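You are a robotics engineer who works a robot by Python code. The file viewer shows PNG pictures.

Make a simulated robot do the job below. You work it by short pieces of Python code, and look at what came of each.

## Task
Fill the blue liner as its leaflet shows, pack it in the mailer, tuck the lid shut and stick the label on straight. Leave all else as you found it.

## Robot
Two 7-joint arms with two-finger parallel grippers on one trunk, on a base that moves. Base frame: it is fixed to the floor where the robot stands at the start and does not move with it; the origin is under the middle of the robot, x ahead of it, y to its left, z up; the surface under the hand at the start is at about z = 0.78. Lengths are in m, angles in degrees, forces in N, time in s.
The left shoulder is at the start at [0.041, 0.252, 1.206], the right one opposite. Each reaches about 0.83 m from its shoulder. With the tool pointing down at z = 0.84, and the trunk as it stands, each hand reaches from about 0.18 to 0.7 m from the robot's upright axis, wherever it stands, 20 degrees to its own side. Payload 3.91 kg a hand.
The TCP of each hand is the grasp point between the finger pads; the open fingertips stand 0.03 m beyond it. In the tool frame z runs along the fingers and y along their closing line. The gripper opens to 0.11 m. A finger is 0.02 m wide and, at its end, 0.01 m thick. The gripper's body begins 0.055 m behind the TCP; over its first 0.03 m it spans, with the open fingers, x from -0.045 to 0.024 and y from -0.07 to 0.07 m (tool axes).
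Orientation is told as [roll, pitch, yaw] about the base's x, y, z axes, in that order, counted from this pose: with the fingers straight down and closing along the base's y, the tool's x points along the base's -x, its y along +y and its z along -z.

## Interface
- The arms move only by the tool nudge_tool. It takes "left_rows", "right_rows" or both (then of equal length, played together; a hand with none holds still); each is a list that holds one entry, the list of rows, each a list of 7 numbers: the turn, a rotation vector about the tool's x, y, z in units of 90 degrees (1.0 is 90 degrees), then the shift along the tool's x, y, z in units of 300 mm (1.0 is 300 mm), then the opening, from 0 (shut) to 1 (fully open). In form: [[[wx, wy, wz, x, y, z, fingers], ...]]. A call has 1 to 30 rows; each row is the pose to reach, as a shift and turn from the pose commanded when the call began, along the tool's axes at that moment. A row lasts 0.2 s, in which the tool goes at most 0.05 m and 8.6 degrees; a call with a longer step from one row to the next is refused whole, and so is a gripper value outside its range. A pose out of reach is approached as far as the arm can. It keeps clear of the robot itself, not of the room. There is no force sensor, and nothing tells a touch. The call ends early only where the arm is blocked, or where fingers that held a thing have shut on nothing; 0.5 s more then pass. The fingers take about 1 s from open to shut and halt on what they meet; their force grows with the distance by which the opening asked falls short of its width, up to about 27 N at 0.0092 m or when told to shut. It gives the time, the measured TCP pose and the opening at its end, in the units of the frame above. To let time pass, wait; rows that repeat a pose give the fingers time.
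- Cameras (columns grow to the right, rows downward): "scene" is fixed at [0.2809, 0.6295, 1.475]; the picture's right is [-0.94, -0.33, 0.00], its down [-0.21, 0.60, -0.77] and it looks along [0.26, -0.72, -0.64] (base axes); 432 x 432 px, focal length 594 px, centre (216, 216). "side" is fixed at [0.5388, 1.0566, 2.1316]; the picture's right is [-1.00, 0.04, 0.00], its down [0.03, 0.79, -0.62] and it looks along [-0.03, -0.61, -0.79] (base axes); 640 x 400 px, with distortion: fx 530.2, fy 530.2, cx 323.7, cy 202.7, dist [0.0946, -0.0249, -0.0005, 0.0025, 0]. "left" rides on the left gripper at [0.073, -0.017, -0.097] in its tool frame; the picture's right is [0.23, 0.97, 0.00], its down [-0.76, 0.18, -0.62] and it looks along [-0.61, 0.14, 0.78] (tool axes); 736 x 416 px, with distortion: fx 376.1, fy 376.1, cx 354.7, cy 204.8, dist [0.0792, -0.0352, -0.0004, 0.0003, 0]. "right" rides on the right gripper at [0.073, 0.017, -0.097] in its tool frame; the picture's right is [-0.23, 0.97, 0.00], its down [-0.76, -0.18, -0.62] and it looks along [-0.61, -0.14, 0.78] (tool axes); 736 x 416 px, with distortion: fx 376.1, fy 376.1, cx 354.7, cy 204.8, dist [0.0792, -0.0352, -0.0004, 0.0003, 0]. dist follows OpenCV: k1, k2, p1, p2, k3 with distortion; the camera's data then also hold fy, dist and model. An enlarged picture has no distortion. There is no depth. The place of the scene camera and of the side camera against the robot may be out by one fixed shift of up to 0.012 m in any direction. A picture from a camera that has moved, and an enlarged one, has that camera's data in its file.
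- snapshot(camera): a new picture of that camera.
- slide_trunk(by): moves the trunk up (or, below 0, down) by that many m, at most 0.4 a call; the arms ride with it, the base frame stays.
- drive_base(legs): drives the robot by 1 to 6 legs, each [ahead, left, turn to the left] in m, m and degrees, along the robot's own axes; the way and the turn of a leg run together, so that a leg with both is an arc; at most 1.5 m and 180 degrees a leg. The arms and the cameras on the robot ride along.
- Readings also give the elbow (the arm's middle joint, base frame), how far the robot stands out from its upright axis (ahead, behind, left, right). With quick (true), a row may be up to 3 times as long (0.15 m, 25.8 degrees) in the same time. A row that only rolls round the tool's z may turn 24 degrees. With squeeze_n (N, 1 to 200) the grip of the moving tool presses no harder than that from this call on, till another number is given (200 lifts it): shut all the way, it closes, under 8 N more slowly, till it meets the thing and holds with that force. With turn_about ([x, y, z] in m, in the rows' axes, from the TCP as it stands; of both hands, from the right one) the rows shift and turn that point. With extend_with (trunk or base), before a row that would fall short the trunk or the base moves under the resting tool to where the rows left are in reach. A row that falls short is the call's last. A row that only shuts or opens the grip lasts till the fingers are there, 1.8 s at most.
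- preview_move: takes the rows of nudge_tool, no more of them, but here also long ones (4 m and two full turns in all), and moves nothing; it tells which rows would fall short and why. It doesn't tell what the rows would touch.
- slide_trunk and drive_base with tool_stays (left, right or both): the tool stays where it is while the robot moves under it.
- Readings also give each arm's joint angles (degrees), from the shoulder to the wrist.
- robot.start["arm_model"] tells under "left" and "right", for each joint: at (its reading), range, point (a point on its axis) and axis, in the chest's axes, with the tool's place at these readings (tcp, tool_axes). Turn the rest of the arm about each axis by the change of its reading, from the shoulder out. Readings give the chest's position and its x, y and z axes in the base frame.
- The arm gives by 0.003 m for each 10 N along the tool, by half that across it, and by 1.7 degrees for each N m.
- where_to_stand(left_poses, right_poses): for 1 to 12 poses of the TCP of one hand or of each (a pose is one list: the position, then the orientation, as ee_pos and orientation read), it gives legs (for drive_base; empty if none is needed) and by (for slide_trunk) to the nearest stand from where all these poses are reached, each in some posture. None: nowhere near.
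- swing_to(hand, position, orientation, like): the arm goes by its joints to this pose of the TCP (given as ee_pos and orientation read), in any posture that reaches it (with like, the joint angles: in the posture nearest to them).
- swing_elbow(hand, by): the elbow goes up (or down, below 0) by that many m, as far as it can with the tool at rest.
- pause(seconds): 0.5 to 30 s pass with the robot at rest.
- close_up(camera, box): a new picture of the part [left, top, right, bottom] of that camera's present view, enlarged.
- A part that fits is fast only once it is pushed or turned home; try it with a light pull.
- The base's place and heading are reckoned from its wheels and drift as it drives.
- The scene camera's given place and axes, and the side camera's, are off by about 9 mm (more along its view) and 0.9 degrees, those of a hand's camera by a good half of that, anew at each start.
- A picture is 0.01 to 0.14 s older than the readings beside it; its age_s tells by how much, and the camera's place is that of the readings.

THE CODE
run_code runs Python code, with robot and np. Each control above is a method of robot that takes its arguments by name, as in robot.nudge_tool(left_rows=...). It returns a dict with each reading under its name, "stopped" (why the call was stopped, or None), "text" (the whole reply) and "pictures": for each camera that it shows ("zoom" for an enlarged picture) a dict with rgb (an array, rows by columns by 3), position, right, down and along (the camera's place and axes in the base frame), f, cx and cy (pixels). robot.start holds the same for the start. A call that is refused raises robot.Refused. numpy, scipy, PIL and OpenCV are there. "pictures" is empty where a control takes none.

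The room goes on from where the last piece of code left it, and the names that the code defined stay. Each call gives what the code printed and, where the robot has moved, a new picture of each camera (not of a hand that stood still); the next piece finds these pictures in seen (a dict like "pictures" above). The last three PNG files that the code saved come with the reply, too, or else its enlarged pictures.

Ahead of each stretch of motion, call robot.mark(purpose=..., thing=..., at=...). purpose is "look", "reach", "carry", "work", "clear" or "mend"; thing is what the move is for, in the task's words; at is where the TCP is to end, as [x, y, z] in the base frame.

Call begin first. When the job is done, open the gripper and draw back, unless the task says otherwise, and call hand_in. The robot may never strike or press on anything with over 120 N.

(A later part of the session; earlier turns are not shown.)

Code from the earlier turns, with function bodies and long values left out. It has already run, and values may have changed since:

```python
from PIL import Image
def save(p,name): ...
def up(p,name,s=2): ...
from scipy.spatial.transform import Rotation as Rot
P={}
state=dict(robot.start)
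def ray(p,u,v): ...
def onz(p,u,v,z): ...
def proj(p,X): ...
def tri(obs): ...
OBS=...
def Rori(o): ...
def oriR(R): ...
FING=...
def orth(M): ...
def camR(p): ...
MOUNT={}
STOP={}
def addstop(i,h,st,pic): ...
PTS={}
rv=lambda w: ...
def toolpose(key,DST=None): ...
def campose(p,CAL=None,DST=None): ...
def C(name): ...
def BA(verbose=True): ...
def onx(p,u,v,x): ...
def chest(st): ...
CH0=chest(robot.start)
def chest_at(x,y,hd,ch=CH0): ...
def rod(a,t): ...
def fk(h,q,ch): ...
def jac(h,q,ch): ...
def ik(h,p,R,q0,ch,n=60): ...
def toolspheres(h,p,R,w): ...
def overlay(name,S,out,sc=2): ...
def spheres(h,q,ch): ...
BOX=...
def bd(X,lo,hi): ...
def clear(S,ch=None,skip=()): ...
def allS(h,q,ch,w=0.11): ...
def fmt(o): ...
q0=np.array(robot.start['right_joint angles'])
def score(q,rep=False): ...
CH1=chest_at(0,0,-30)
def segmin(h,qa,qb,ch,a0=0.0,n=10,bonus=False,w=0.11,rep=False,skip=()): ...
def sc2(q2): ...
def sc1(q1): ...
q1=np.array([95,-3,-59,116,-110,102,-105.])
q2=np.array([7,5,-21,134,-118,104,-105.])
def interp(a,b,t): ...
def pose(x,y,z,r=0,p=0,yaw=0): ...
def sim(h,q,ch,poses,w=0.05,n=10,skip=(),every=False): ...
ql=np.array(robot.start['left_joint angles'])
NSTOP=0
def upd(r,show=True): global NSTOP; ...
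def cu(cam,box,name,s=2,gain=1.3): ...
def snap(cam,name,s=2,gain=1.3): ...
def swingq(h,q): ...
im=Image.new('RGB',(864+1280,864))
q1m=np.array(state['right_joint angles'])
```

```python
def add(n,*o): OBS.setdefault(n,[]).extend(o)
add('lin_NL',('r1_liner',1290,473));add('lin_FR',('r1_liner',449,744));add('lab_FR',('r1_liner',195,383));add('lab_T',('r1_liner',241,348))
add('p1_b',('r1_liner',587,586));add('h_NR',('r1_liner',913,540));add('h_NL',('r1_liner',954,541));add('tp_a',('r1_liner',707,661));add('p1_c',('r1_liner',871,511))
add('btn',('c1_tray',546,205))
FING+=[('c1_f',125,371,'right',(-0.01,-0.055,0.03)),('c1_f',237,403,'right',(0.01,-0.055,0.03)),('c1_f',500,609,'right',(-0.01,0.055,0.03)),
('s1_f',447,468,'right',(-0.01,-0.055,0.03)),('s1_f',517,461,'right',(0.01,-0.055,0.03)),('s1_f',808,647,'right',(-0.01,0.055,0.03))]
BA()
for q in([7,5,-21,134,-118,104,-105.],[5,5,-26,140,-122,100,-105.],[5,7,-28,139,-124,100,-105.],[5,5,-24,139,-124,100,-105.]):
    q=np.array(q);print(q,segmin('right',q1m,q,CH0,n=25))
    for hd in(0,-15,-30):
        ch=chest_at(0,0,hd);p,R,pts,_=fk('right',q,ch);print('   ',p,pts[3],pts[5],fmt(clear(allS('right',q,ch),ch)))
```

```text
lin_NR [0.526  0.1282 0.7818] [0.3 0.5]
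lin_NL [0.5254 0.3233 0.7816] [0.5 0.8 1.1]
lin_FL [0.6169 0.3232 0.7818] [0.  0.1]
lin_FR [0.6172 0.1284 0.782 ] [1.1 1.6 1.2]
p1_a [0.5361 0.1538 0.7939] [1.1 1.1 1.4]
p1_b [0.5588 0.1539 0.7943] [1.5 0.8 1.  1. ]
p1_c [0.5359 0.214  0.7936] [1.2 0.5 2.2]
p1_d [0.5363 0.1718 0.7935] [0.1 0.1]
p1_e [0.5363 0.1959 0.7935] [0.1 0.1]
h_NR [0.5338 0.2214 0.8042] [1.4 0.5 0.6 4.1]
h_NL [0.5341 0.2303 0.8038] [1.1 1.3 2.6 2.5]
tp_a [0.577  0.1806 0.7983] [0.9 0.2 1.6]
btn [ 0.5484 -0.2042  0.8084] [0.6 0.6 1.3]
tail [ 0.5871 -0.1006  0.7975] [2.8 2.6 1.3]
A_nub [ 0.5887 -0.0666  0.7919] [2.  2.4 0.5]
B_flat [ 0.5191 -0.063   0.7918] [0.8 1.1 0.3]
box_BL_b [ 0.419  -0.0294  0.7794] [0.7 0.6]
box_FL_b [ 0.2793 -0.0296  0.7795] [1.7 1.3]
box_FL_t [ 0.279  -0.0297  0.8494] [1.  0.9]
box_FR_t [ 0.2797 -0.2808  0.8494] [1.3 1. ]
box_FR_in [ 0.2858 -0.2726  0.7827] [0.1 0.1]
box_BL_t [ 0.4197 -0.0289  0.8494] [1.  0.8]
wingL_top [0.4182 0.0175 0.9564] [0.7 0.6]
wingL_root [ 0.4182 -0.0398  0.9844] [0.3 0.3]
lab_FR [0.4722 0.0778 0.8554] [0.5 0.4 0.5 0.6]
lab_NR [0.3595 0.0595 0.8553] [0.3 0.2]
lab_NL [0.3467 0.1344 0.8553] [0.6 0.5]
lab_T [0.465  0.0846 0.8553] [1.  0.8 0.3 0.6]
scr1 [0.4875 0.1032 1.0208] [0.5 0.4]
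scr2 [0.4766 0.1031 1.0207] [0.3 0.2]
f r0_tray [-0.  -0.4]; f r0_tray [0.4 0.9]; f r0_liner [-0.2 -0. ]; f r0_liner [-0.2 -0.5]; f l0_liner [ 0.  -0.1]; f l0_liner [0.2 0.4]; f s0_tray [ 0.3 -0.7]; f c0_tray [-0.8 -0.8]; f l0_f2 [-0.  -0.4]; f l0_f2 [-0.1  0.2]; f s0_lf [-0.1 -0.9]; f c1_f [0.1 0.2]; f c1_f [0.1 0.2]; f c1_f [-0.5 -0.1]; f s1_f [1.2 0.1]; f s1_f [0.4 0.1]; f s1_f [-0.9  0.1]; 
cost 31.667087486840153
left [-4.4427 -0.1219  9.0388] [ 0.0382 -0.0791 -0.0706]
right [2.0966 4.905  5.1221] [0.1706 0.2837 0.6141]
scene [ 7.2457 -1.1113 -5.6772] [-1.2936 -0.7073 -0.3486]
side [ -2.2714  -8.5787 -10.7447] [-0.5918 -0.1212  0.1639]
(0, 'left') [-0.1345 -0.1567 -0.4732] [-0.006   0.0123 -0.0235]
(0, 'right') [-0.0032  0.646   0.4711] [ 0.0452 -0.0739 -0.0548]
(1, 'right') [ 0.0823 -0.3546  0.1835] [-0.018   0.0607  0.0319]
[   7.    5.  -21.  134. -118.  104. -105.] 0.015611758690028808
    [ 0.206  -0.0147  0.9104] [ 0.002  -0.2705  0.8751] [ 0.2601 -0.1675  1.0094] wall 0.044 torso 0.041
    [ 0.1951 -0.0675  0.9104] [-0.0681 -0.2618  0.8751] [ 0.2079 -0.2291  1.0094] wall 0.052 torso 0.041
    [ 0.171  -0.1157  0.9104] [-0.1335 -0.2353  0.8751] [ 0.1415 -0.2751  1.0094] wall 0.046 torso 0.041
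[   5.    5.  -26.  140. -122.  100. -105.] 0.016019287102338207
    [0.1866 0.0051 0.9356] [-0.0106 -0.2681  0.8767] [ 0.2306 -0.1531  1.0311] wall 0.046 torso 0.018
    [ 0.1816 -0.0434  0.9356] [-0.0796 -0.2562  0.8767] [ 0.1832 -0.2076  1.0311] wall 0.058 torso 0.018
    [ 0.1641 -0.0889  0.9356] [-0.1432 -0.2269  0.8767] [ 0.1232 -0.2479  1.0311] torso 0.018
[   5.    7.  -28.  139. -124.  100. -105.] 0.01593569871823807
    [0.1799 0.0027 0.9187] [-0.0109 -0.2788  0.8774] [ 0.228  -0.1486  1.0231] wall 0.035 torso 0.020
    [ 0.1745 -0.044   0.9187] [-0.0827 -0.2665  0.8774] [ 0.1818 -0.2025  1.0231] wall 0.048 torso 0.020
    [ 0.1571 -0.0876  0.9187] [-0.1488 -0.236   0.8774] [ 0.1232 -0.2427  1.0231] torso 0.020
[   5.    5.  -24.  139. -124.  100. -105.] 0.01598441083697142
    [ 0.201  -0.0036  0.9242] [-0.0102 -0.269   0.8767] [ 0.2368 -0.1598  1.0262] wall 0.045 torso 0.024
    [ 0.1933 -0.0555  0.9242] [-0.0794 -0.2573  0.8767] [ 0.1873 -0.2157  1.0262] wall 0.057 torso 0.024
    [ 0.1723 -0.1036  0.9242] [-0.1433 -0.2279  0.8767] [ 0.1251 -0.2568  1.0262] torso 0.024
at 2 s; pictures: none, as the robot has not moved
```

```python
swingq('right',q2)
qr=np.array(state['right_joint angles'])
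for hd in(0,-10,-20,-30):
    ch=chest_at(0,0,hd);p,R,pts,_=fk('right',qr,ch);print('   ',p,pts[3],pts[5],fmt(clear(allS('right',qr,ch),ch)))
snap('right','r2.png');
```

```text
t: 3.7
left_ee_pos: [0.452, 0.3903, 0.9713]
left_orientation: [0.0, 0.1, 0.1]
left_grip_width: 0.1097
left_joint angles: [72.1, 64.2, -51.3, 105.3, 76.7, -98.5, 34.9]
left_elbow: [0.1862, 0.5407, 1.1224]
right_ee_pos: [0.3139, 0.0782, 1.0545]
right_orientation: [39.6, -1.9, 12.7]
right_grip_width: 0.1101
right_joint angles: [76.5, 13.9, -60.1, 122.3, -104.9, 83.2, -98.0]
right_elbow: [0.3272, -0.3085, 1.0417]
trunk travel left (down, up): [-0.462, 0.052]
robot x, y, heading: [-0.0006, 0.0015, 0.1]
stands out: [0.504, 0.28, 0.619, 0.38]
chest position: [0.0227, 0.0002, 1.2125]
chest axes: [[0.9474, -0.0002, -0.32], [0.0001, 1.0, -0.0004], [0.32, 0.0003, 0.9474]]
stopped (right hand): the arm was blocked; the commanded pose is now the measured one
    [0.3141 0.0775 1.0551] [ 0.3284 -0.3069  1.044 ] [ 0.336  -0.0416  1.2015] lid 0.033 wings 0.055 wall 0.007
    [0.3228 0.0217 1.0551] [ 0.2702 -0.3593  1.044 ] [ 0.3237 -0.0993  1.2015] wall -0.045
    [ 0.3217 -0.0347  1.0551] [ 0.2037 -0.4007  1.044 ] [ 0.3015 -0.154   1.2015] wall -0.087
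    [ 0.3108 -0.09    1.0551] [ 0.131 -0.43   1.044] [ 0.2702 -0.204   1.2015] wall -0.116
at 4 s; pictures: scene, right, side, r2.png
```

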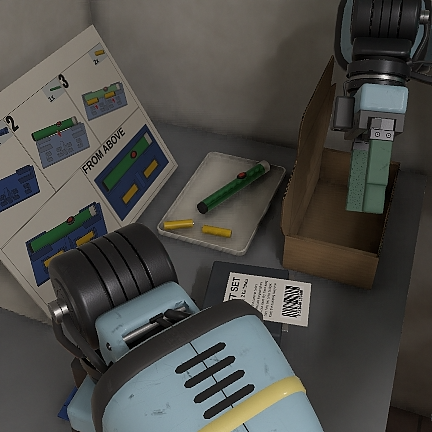

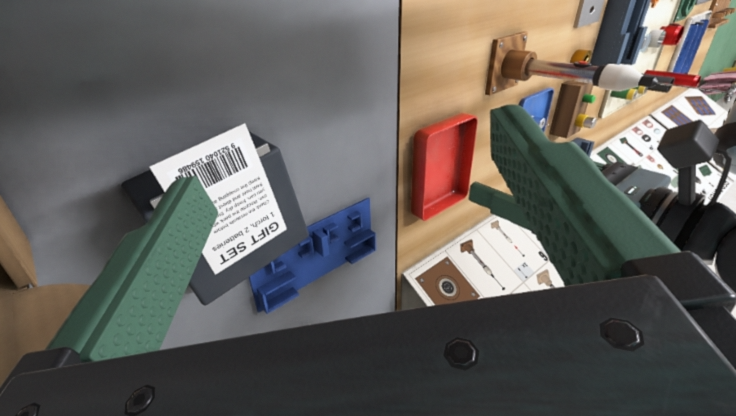

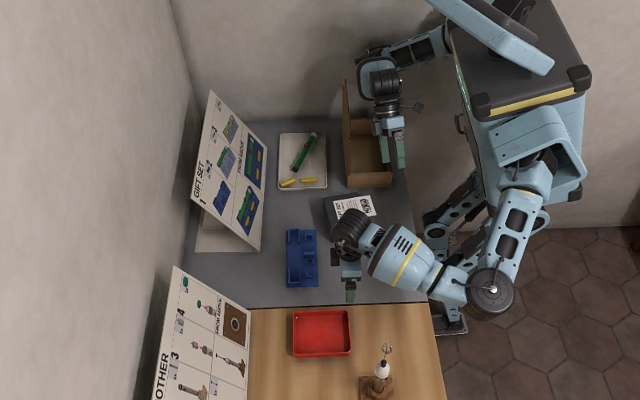

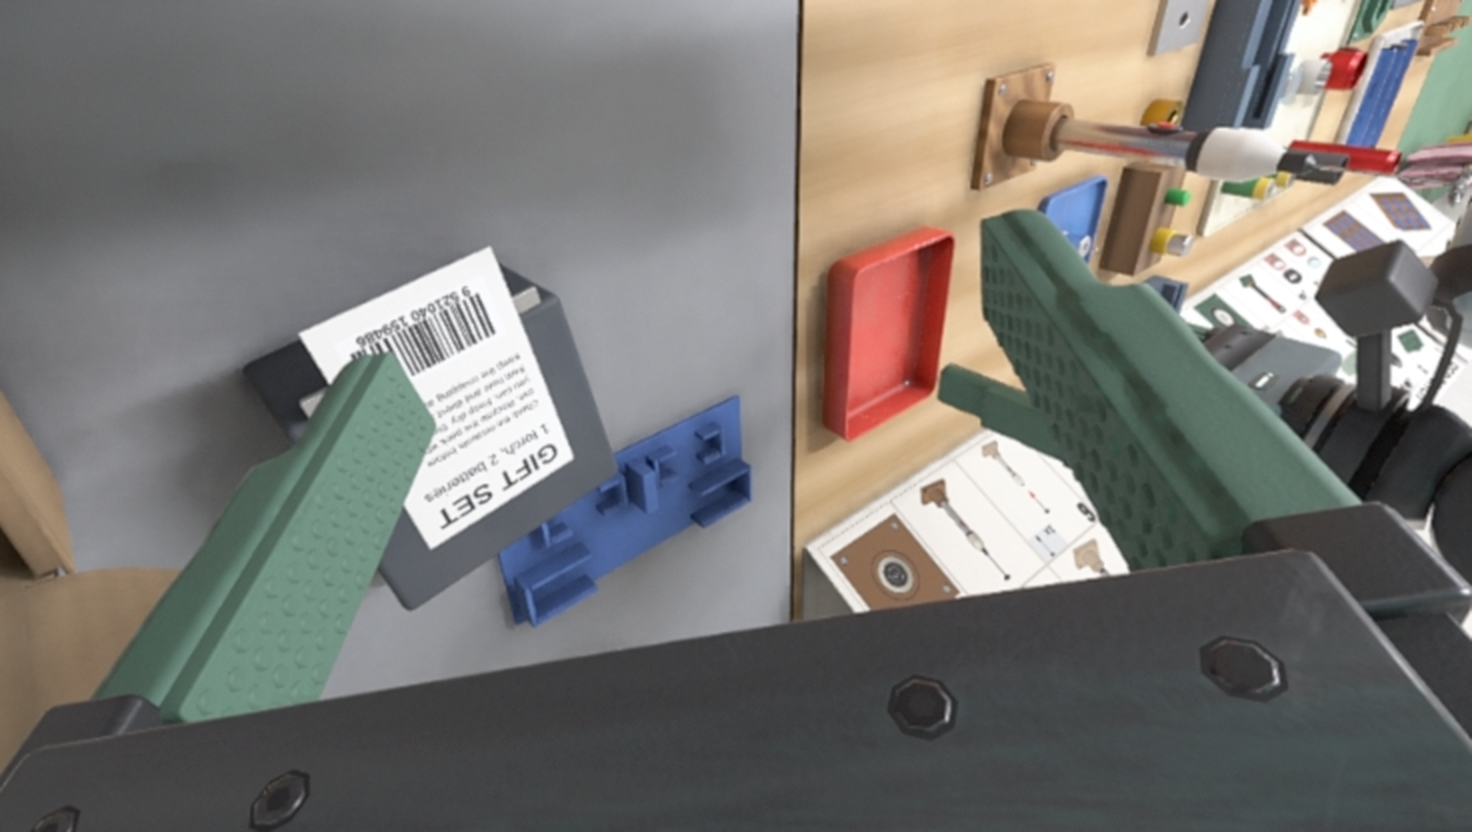

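```python
cu('side',[330,330,442,400],'s2_fr.png')
cu('right',[110,105,390,320],'r2_lab.png')
cu('right',[470,0,736,150],'r2_fr.png')
print(tri([(C('s0'),376,390),(C('r2'),1020,130)]),tri([(C('s0'),382,369),(C('r2'),1235,152)]))
```

```text
(array([0.3944, 0.6194, 0.7935]), array([0.0005, 0.0005])) (array([0.3918, 0.6236, 0.9455]), array([0.001, 0.001]))
at 4 s; pictures: s2_fr.png, r2_lab.png, r2_fr.png
```

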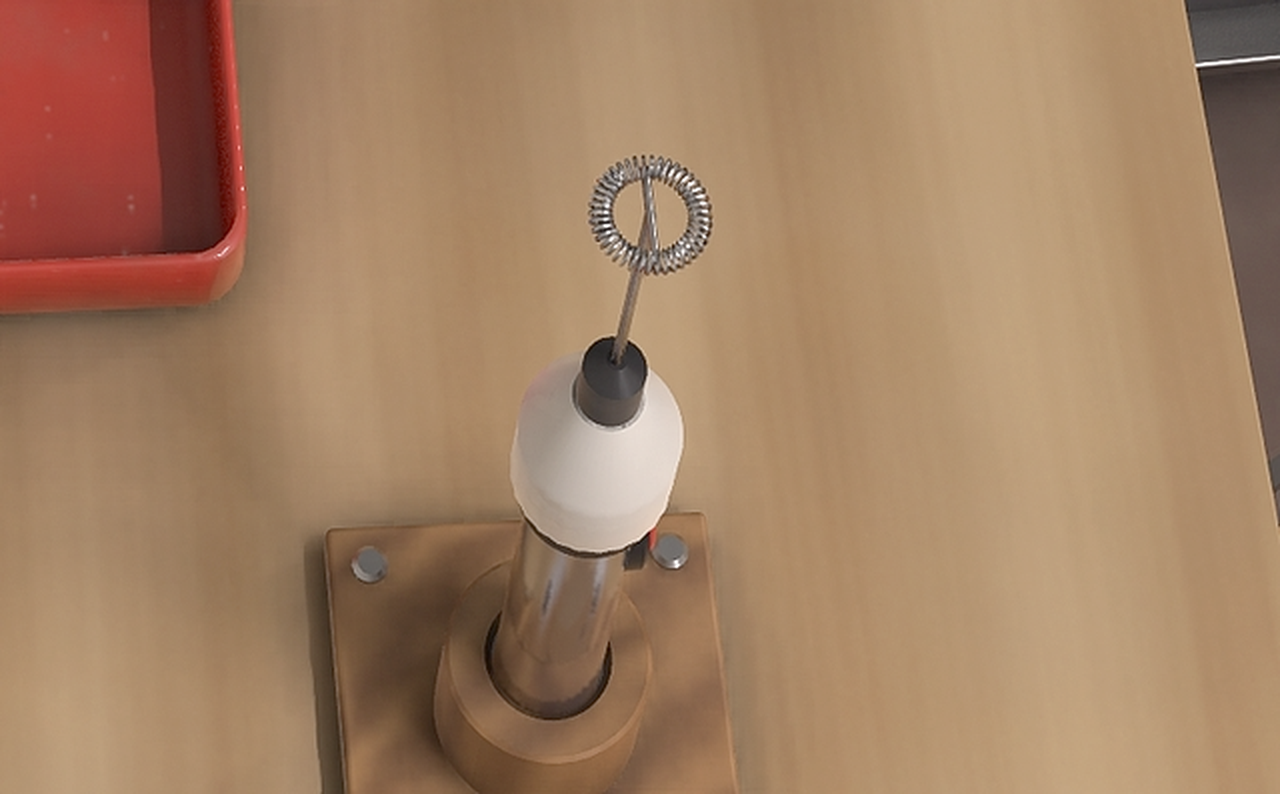

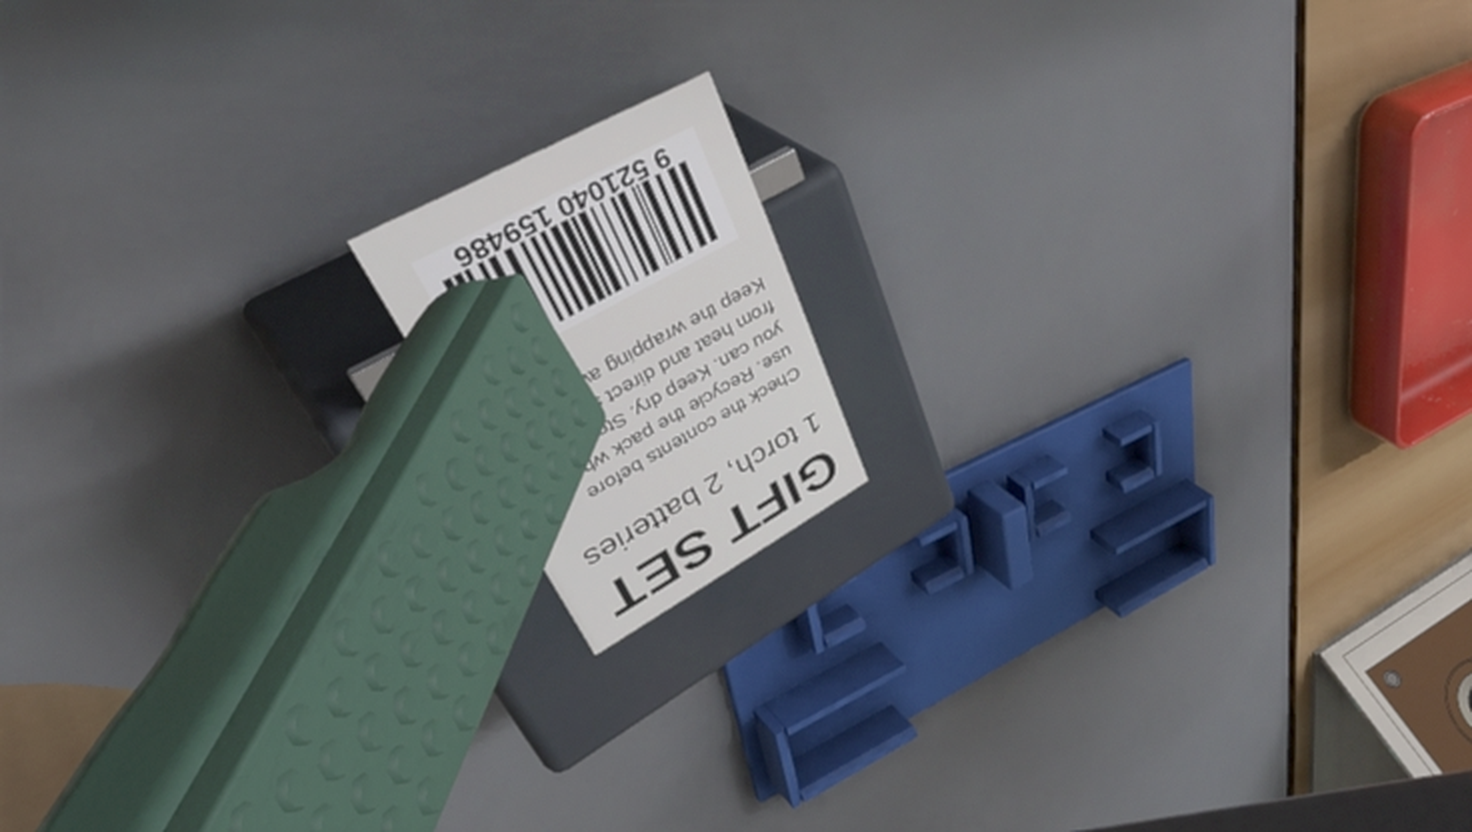

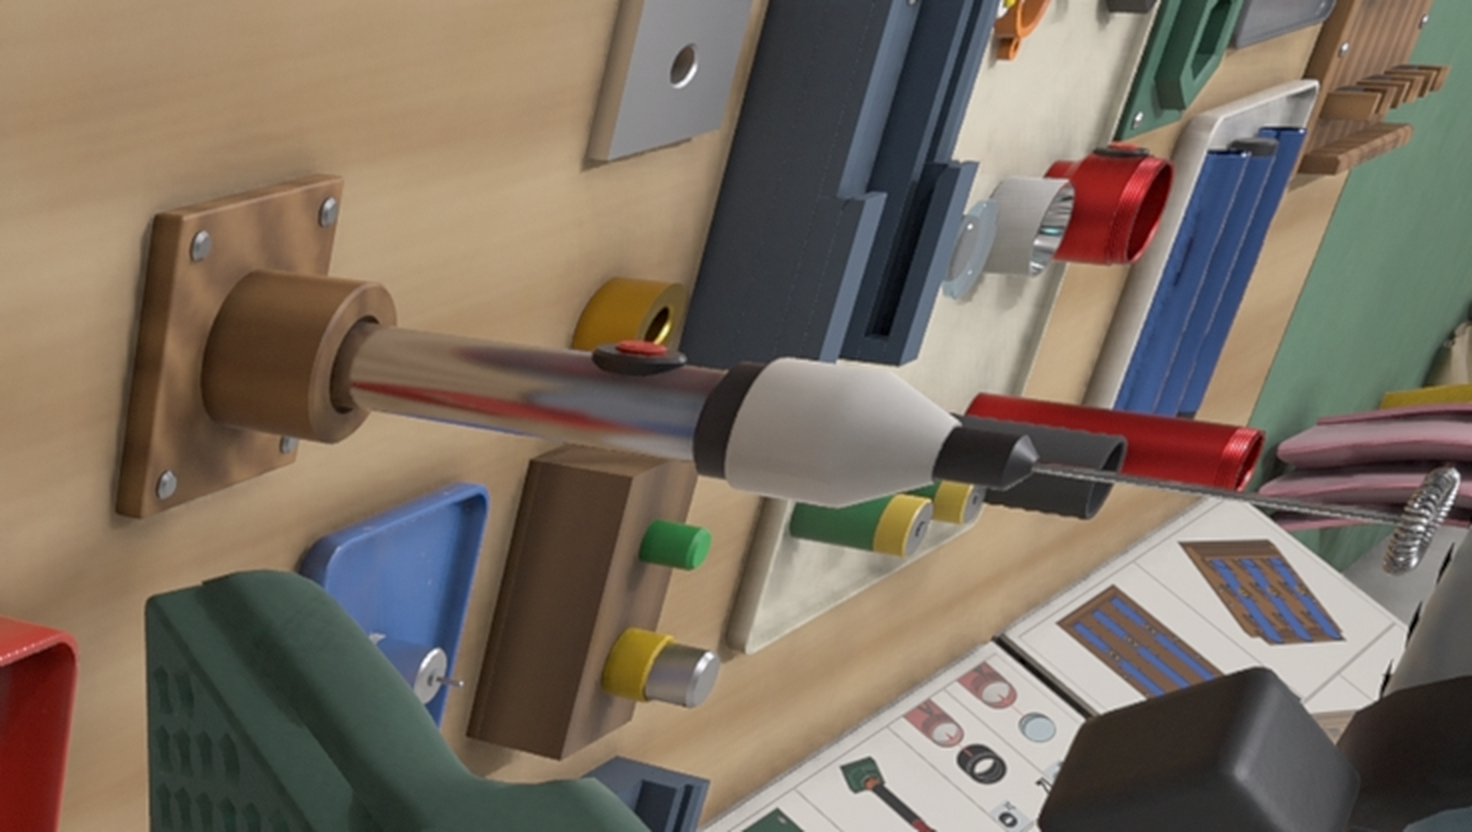

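```python
print(tri([(C('s2_fr'),650,212),(C('r2_fr'),1422,520)]))
BOX['whisk']=([0.37,0.60,0.77],[0.415,0.645,1.07]);BOX['wall']=([-2,-1,0],[2,-0.378,2])
def spheres(h,q,ch):
    p,R,pts,axs=fk(h,q,ch);S=[]
    sh,el,f0,wr=pts[1],pts[3],pts[4],pts[5]
    for a in (0.3,0.6): S.append((sh+(el-sh)*a,0.05))
    S.append((el,0.072));S.append((f0,0.048))
    for a,r in((0.25,0.06),(0.5,0.067),(0.75,0.042),(1,0.053)): S.append((f0+(wr-f0)*a,r))
    return S
def swivel(h,q,ch,dz):
    p,R,pts,_=fk(h,q,ch);z0=pts[3][2];q=np.array(q,float)
    for i in range(300):
        J=jac(h,q,ch)[3];n=np.linalg.svd(J)[2][-1]
        z=fk(h,q,ch)[2][3][2]
        if (z-z0)/dz>=1:break
        if (fk(h,q+n*0.5,ch)[2][3][2]-z)*dz<0:n=-n
        q,e=ik(h,p,R,q+n,ch)
    return q
for dz in(-0.06,-0.08,-0.09,-0.1):
    q=swivel('right',qr,CH0,dz);print(dz,q.round(0),fk('right',q,CH0)[2][3],fmt(clear(allS('right',q,CH0),CH0)))
qq=swivel('right',qr,CH0,-0.08)
def arc(b,leg,n=8):
    x,y,hd=b;out=[]
    for i in range(n*10):
        a=np.radians(hd+leg[2]/n/20);x+=(np.cos(a)*leg[0]-np.sin(a)*leg[1])/n/10;y+=(np.sin(a)*leg[0]+np.cos(a)*leg[1])/n/10;hd+=leg[2]/n/10
        if i%10==9:out.append((x,y,hd))
    return out
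for b in arc((0,0,0),(-0.06,0.09,-45)):
    ch=chest_at(*b);print(np.round(b,3),'R',fmt(clear(allS('right',qq,ch))),'| L',fmt(clear(allS('left',ql,ch))))
sim('left',ql,ch,[pose(0.575,-0.1,0.93,0,0,-90),pose(0.56,-0.17,0.815,0,0,-112),pose(0.57,-0.15,0.92,0,0,-105),pose(0.595,0.24,0.92,0,0,-90),pose(0.595,0.24,0.815,0,0,-90),pose(0.595,0.24,0.92,0,0,-90),pose(0.56,-0.06,0.92,0,0,0),pose(0.545,-0.064,0.815,0,0,0),pose(0.61,-0.056,0.815,0,0,25)],skip=('table',))
```

```text
(array([0.3921, 0.6227, 1.0604]), array([0.0001, 0.0001]))
-0.06 [  63.    4.  -48.  122. -113.   99. -104.] [ 0.2907 -0.2556  0.9837] lid 0.037 wings 0.054 wall 0.050 torso 0.053
-0.08 [  58.   -1.  -43.  122. -118.  107. -107.] [ 0.2696 -0.2265  0.9635] lid 0.045 box 0.042 torso 0.044
-0.09 [  55.   -4.  -40.  122. -121.  111. -110.] [ 0.2559 -0.2076  0.9539] lid 0.051 box 0.034 torso 0.039
-0.1 [  53.   -7.  -38.  122. -123.  114. -112.] [ 0.2461 -0.1939  0.9486] lid 0.054 box 0.032 torso 0.035
[-0.007  0.012 -5.625] R box 0.048 | L 
[ -0.013   0.024 -11.25 ] R wall 0.055 | L 
[ -0.017   0.037 -16.875] R wall 0.048 | L whisk 0.052
[ -0.021   0.05  -22.5  ] R wall 0.043 | L 
[ -0.022   0.063 -28.125] R wall 0.042 | L 
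[ -0.023   0.077 -33.75 ] R wall 0.044 | L 
[ -0.022   0.09  -39.375] R wall 0.050 | L 
[ -0.02    0.103 -45.   ] R wall 0.059 | L 
[ 0.575 -0.1    0.93 ] [ 82.  37. -62.  79.  68. -97.  -9.] e0.000 el [0.497 0.198 1.095] 
[ 0.56  -0.17   0.815] [ 80.  21. -69.  54.  63. -82. -37.] e0.000 el [0.455 0.115 1.062] lid 0.040 wings 0.053
[ 0.57 -0.15  0.92] [ 86.  29. -65.  68.  66. -94. -26.] e0.000 el [0.485 0.147 1.099] lid 0.044 wings 0.059
[0.595 0.24  0.92 ] [ 59.  94. -60. 109.  86. -70. -28.] e0.000 el [0.432 0.48  1.215] disp 0.053
[0.595 0.24  0.815] [ 52.  85. -66. 101.  79. -59. -28.] e0.000 el [0.448 0.457 1.168] disp 0.050 leaf 0.053
[0.595 0.24  0.92 ] [ 59.  94. -60. 109.  86. -70. -28.] e0.000 el [0.432 0.48  1.215] disp 0.056 leaf 0.058
[ 0.56 -0.06  0.92] [ 75.  43. -56.  90.  66. -99.  83.] e0.000 el [0.494 0.24  1.076] lid 0.036 wings 0.055 disp 0.056
[ 0.545 -0.064  0.815] [ 67.  39. -60.  83.  59. -87.  81.] e0.000 el [0.474 0.235 1.036] lid 0.021 wings 0.021 box 0.058 disp 0.059
[ 0.61  -0.056  0.815] [ 69.  37. -56.  69.  59. -86.  94.] e0.000 el [0.476 0.22  1.042] lid 0.028 wings 0.028 leaf 0.055
at 4 s; pictures: none, as the robot has not moved
```

```python
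def ony(p,u,v,y):
    o,d=ray(p,u,v); return o+d*(y-o[1])/d[1]
s=C('s0_base')
for y in(-0.08,-0.12,-0.16): print('knee',ony(s,600,263,y),ony(s,558,250,y))
print('heel',onz(s,697,582,0.02),onz(s,685,520,0.02),onz(s,595,592,0.02))
for y in(0.12,0.16): print('hip',ony(s,920,230,y),'torso front low',ony(s,770,205,y),ony(s,752,150,y))
cu('side',[400,60,640,340],'a.png',2,1.8)
cu('scene',[340,250,432,432],'b.png',2,2)
```

```text
knee [ 0.0642 -0.08    0.4309] [ 0.1193 -0.08    0.4618]
knee [ 0.0475 -0.12    0.371 ] [ 0.1045 -0.12    0.403 ]
knee [ 0.0308 -0.16    0.311 ] [ 0.0897 -0.16    0.3442]
heel [-0.0916  0.152   0.02  ] [-0.0936  0.0638  0.02  ] [0.044  0.1599 0.02  ]
hip [-0.1588  0.12    0.7674] torso front low [0.0007 0.12   0.8184] [0.0385 0.12   0.9051]
hip [-0.1288  0.16    0.8258] torso front low [0.0238 0.16   0.8745] [0.0599 0.16   0.9575]
at 4 s; pictures: a.png, b.png
```

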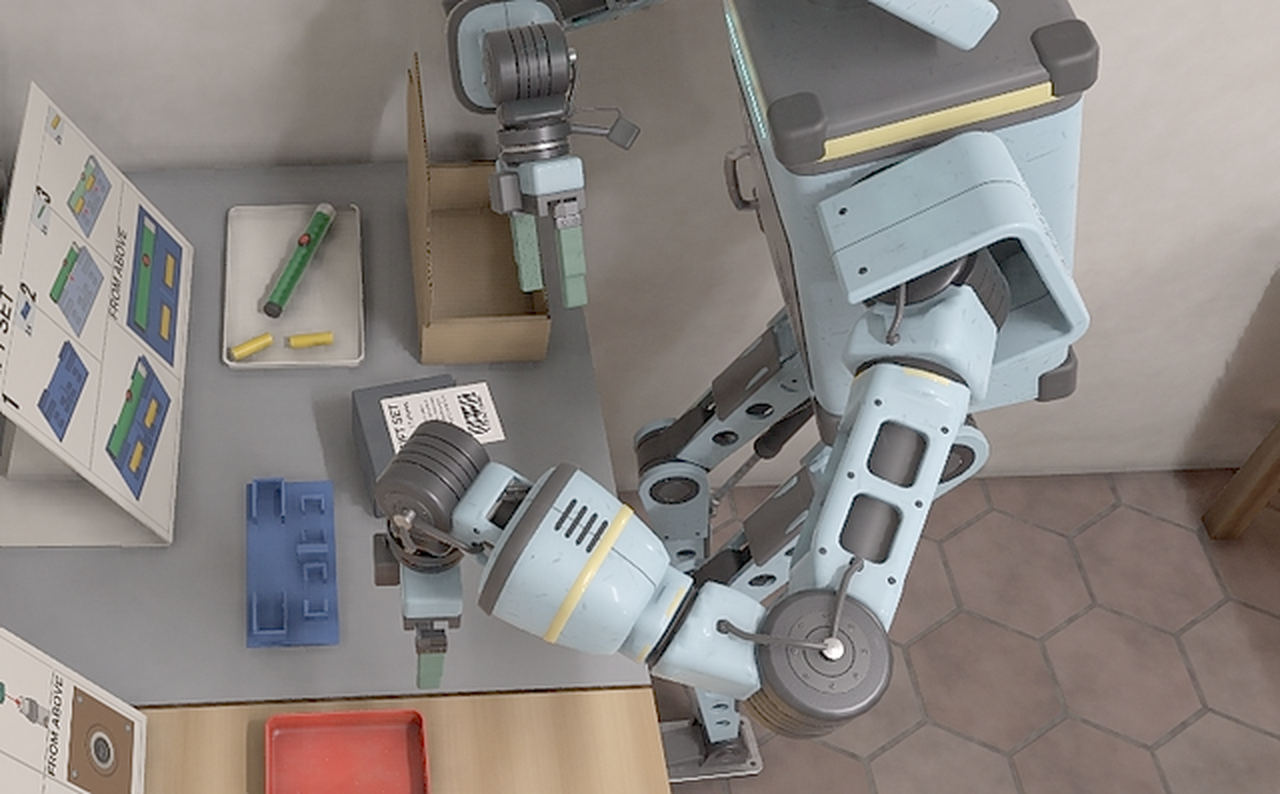

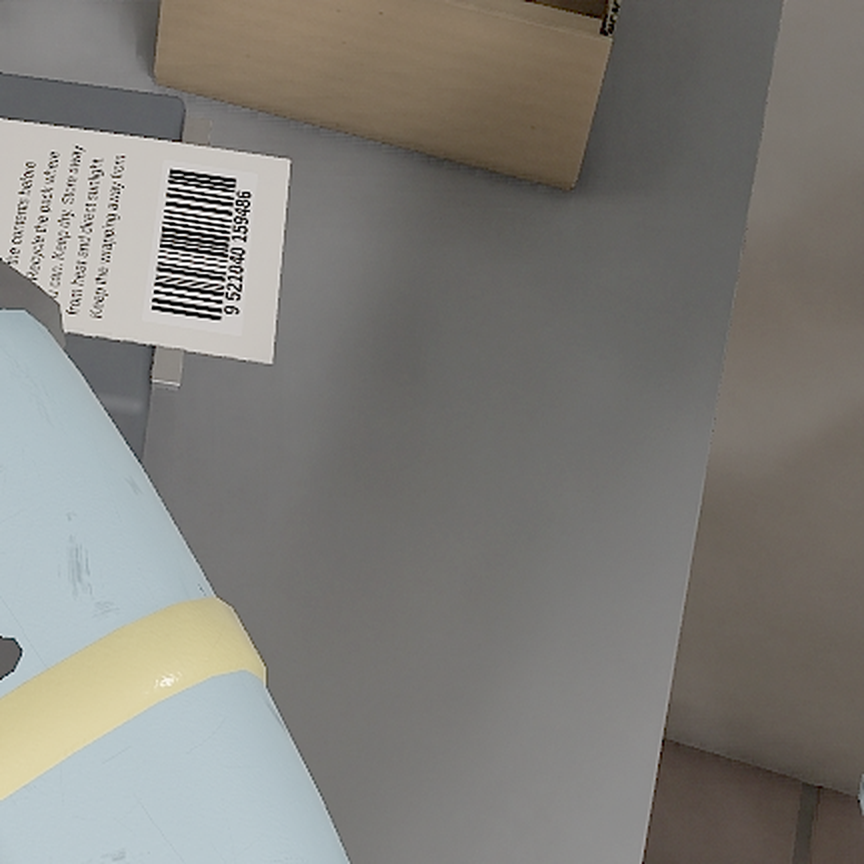

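```python
add('lab_FR',('r2_lab',594,655));add('lab_NR',('r2_lab',347,241));add('lab_NL',('r2_lab',709,71));add('lab_FL',('r2_lab',869,481),('r1_liner',680,356));add('lin_NL',('r2_lab',1189,359));add('lin_FR',('r2_lab',758,799))
robot.mark(purpose='mend',thing='wall',at=list(state['right_ee_pos']))
upd(robot.swing_elbow(hand='right',by=-0.08))
qr=np.array(state['right_joint angles'])
for b in arc((0,0,0),(-0.06,0.09,-45)):
    ch=chest_at(*b,ch=chest(state));print(np.round(b,3),'R',fmt(clear(allS('right',qr,ch))),'| L',fmt(clear(allS('left',ql,ch))))
```

```text
t: 4.8
left_ee_pos: [0.4519, 0.3902, 0.9719]
left_orientation: [0.0, 0.1, 0.1]
left_grip_width: 0.1097
left_joint angles: [72.0, 64.2, -51.4, 105.2, 76.6, -98.5, 34.8]
left_elbow: [0.185, 0.5408, 1.1223]
right_ee_pos: [0.3134, 0.079, 1.0556]
right_orientation: [39.6, -1.8, 12.8]
right_grip_width: 0.1101
right_joint angles: [58.0, -0.9, -42.7, 122.3, -117.7, 106.7, -107.3]
right_elbow: [0.2701, -0.2228, 0.9643]
trunk travel left (down, up): [-0.462, 0.052]
robot x, y, heading: [-0.0006, 0.0015, 0.1]
stands out: [0.504, 0.28, 0.618, 0.318]
chest position: [0.0223, 0.0001, 1.213]
chest axes: [[0.9479, -0.0001, -0.3185], [0.0, 1.0, -0.0003], [0.3185, 0.0003, 0.9479]]
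[-0.007  0.012 -5.625] R box 0.049 | L 
[ -0.013   0.024 -11.25 ] R wall 0.055 | L 
[ -0.017   0.037 -16.875] R wall 0.048 | L whisk 0.052
[ -0.021   0.05  -22.5  ] R wall 0.043 | L 
[ -0.022   0.063 -28.125] R wall 0.042 | L 
[ -0.023   0.077 -33.75 ] R wall 0.045 | L 
[ -0.022   0.09  -39.375] R wall 0.050 | L 
[ -0.02    0.103 -45.   ] R wall 0.059 | L
at 5 s; pictures: scene, side
```

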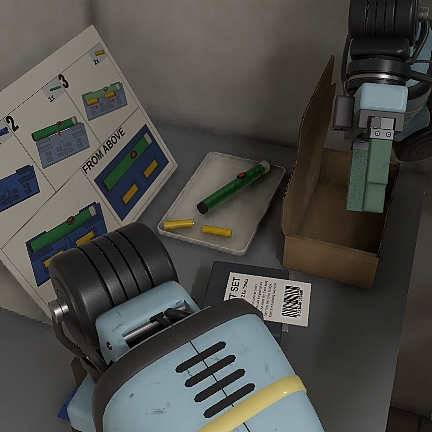

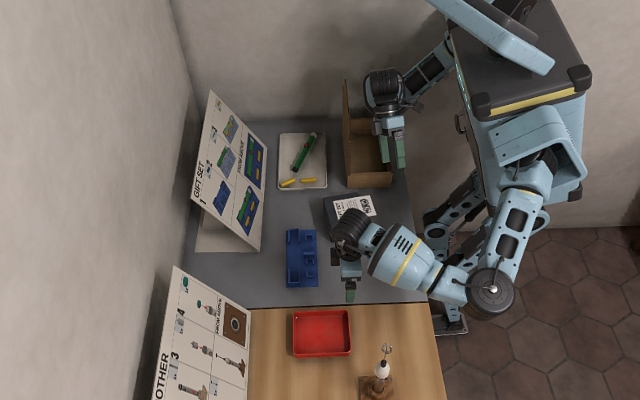

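```python
robot.mark(purpose='reach',thing='torch',at=[0.56,-0.175,0.818])
upd(robot.drive_base(legs=[[-0.06,0.09,-45]]))
snap('left','l3.png');
```

```text
t: 7.4
left_ee_pos: [0.5765, 0.0512, 0.9704]
left_orientation: [0.0, 0.0, -45.8]
left_grip_width: 0.1097
left_joint angles: [72.0, 64.2, -51.4, 105.2, 76.6, -98.5, 34.8]
left_elbow: [0.4976, 0.3483, 1.1203]
right_ee_pos: [0.2548, -0.0671, 1.0554]
right_orientation: [39.6, -2.0, -33.0]
right_grip_width: 0.1101
right_joint angles: [58.1, -0.7, -42.8, 122.3, -117.7, 106.6, -107.2]
right_elbow: [0.0034, -0.2471, 0.965]
trunk travel left (down, up): [-0.462, 0.052]
robot x, y, heading: [-0.0195, 0.1048, -45.7]
stands out: [0.505, 0.28, 0.618, 0.319]
chest position: [-0.0041, 0.0866, 1.2132]
chest axes: [[0.6609, -0.6793, -0.319], [0.7168, 0.6972, 0.0002], [0.2223, -0.2288, 0.9477]]
at 7 s; pictures: scene, right, left, side, l3.png
```

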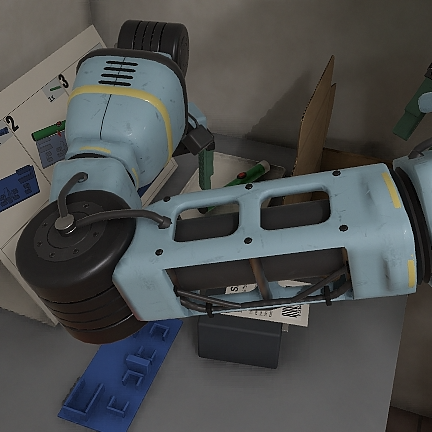

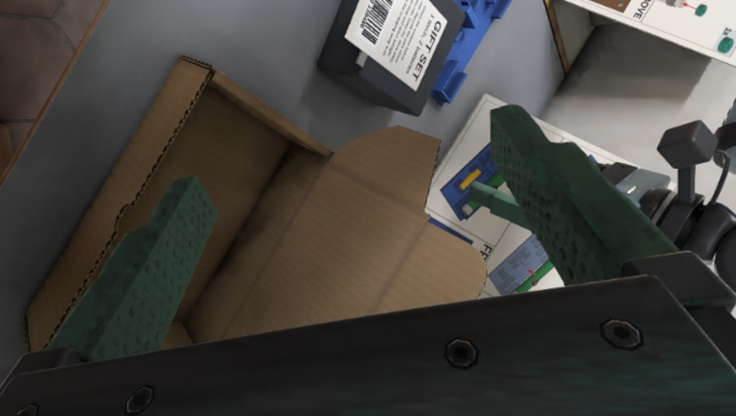

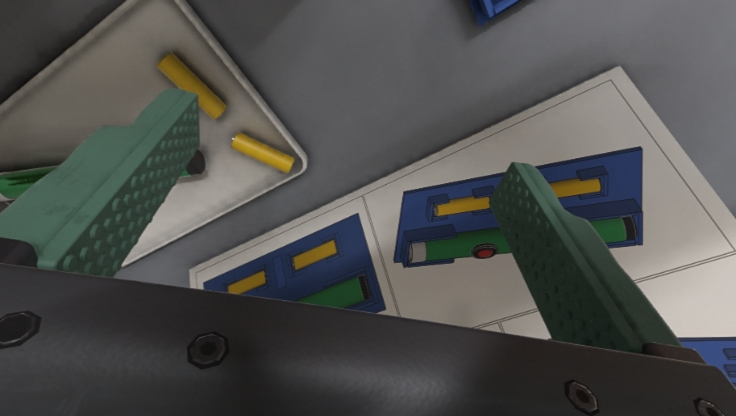

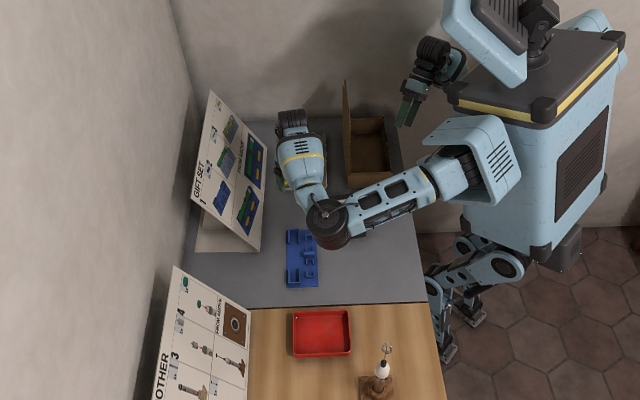

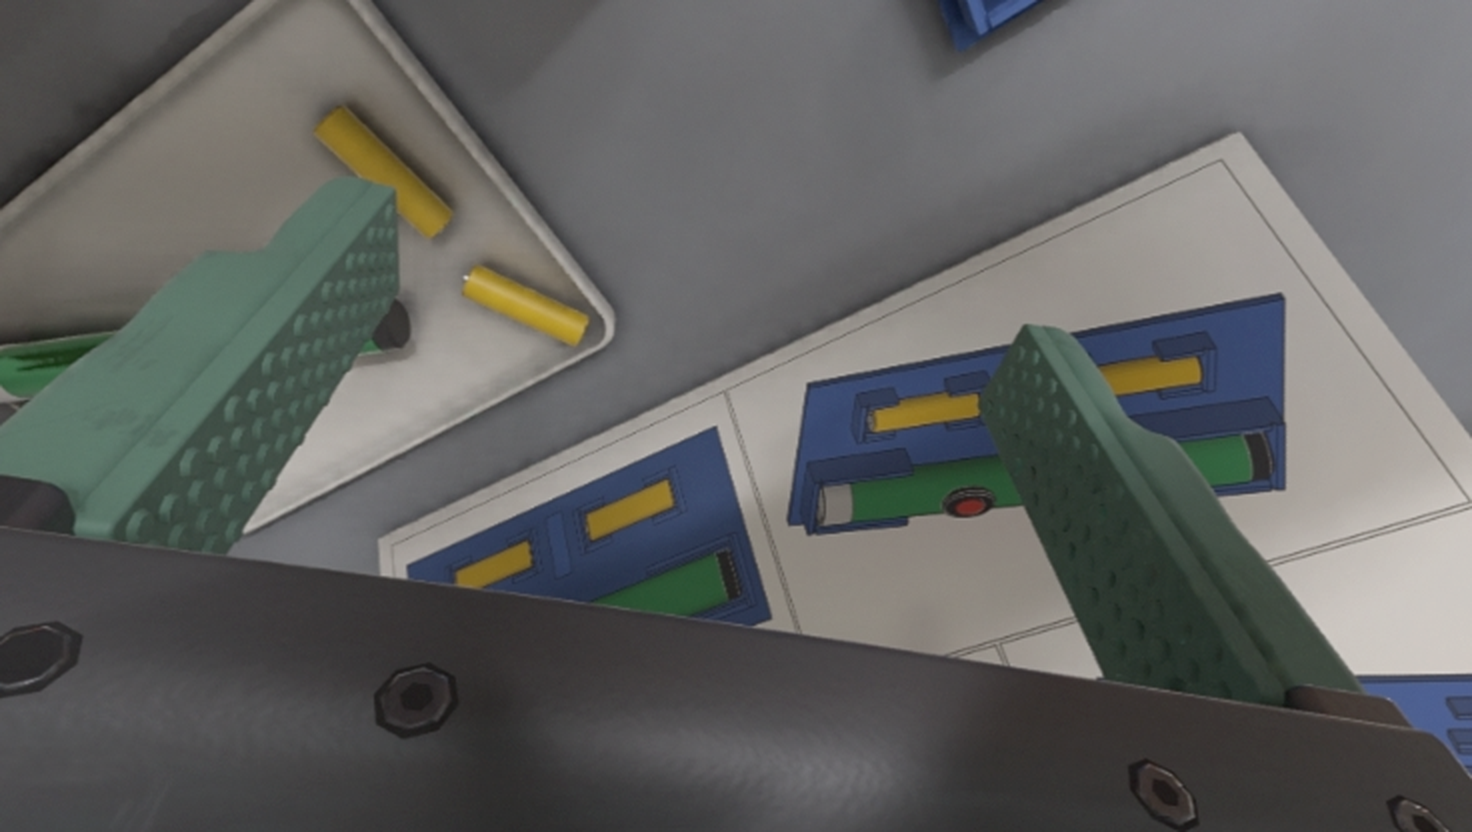

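```python
cu('left',[100,30,370,182],'l3_tray.png')
cu('left',[420,0,690,152],'l3_lin.png')
cu('right',[160,0,520,204],'r3_box.png')
cu('scene',[50,300,190,432],'c3_lin.png')
cu('side',[375,85,460,138],'s3_f.png')
cu('left',[190,200,400,318],'l3_leaf.png')
cu('right',[270,110,590,300],'r3_lid.png')
for n in('l3_tray','l3_lin','r3_box'): Image.open(n+'.png').save(n+'.png')
for n,ks in(('l3_tray',['A_nub','B_flat','tail']),('l3_lin',['lin_FR']),('r3_box',['box_FL_t','box_FL_b','lab_NR','lab_FR','wingL_top','lin_FR','box_BL_t']),('c3_lin',['lin_FL','lin_NL','h_NR','h_NL','p1_a','p1_b'])):
    for k in ks: print(n,k,proj(C(n),PTS[k])[0])
```

```text
l3_tray A_nub [742.2889 589.4731]
l3_tray B_flat [374.4419 158.5123]
l3_tray tail [554.2389 711.7926]
l3_lin lin_FR [382.7549 115.3154]
r3_box box_FL_t [215.1857 271.6747]
r3_box box_FL_b [ 85.923  224.2822]
r3_box lab_NR [763.7414 137.6554]
r3_box lab_FR [1052.9989  358.8029]
r3_box wingL_top [1154.1216  564.1046]
r3_box lin_FR [1156.3709  423.4271]
r3_box box_BL_t [712.8748 614.0457]
c3_lin lin_FL [ 52.433  764.9431]
c3_lin lin_NL [450.488  910.0373]
c3_lin h_NR [620.5234 426.7566]
c3_lin h_NL [601.5668 460.5748]
c3_lin p1_a [739.1861 218.3625]
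c3_lin p1_b [649.15   190.5427]
at 7 s; pictures: l3_tray.png, l3_lin.png, r3_box.png
```

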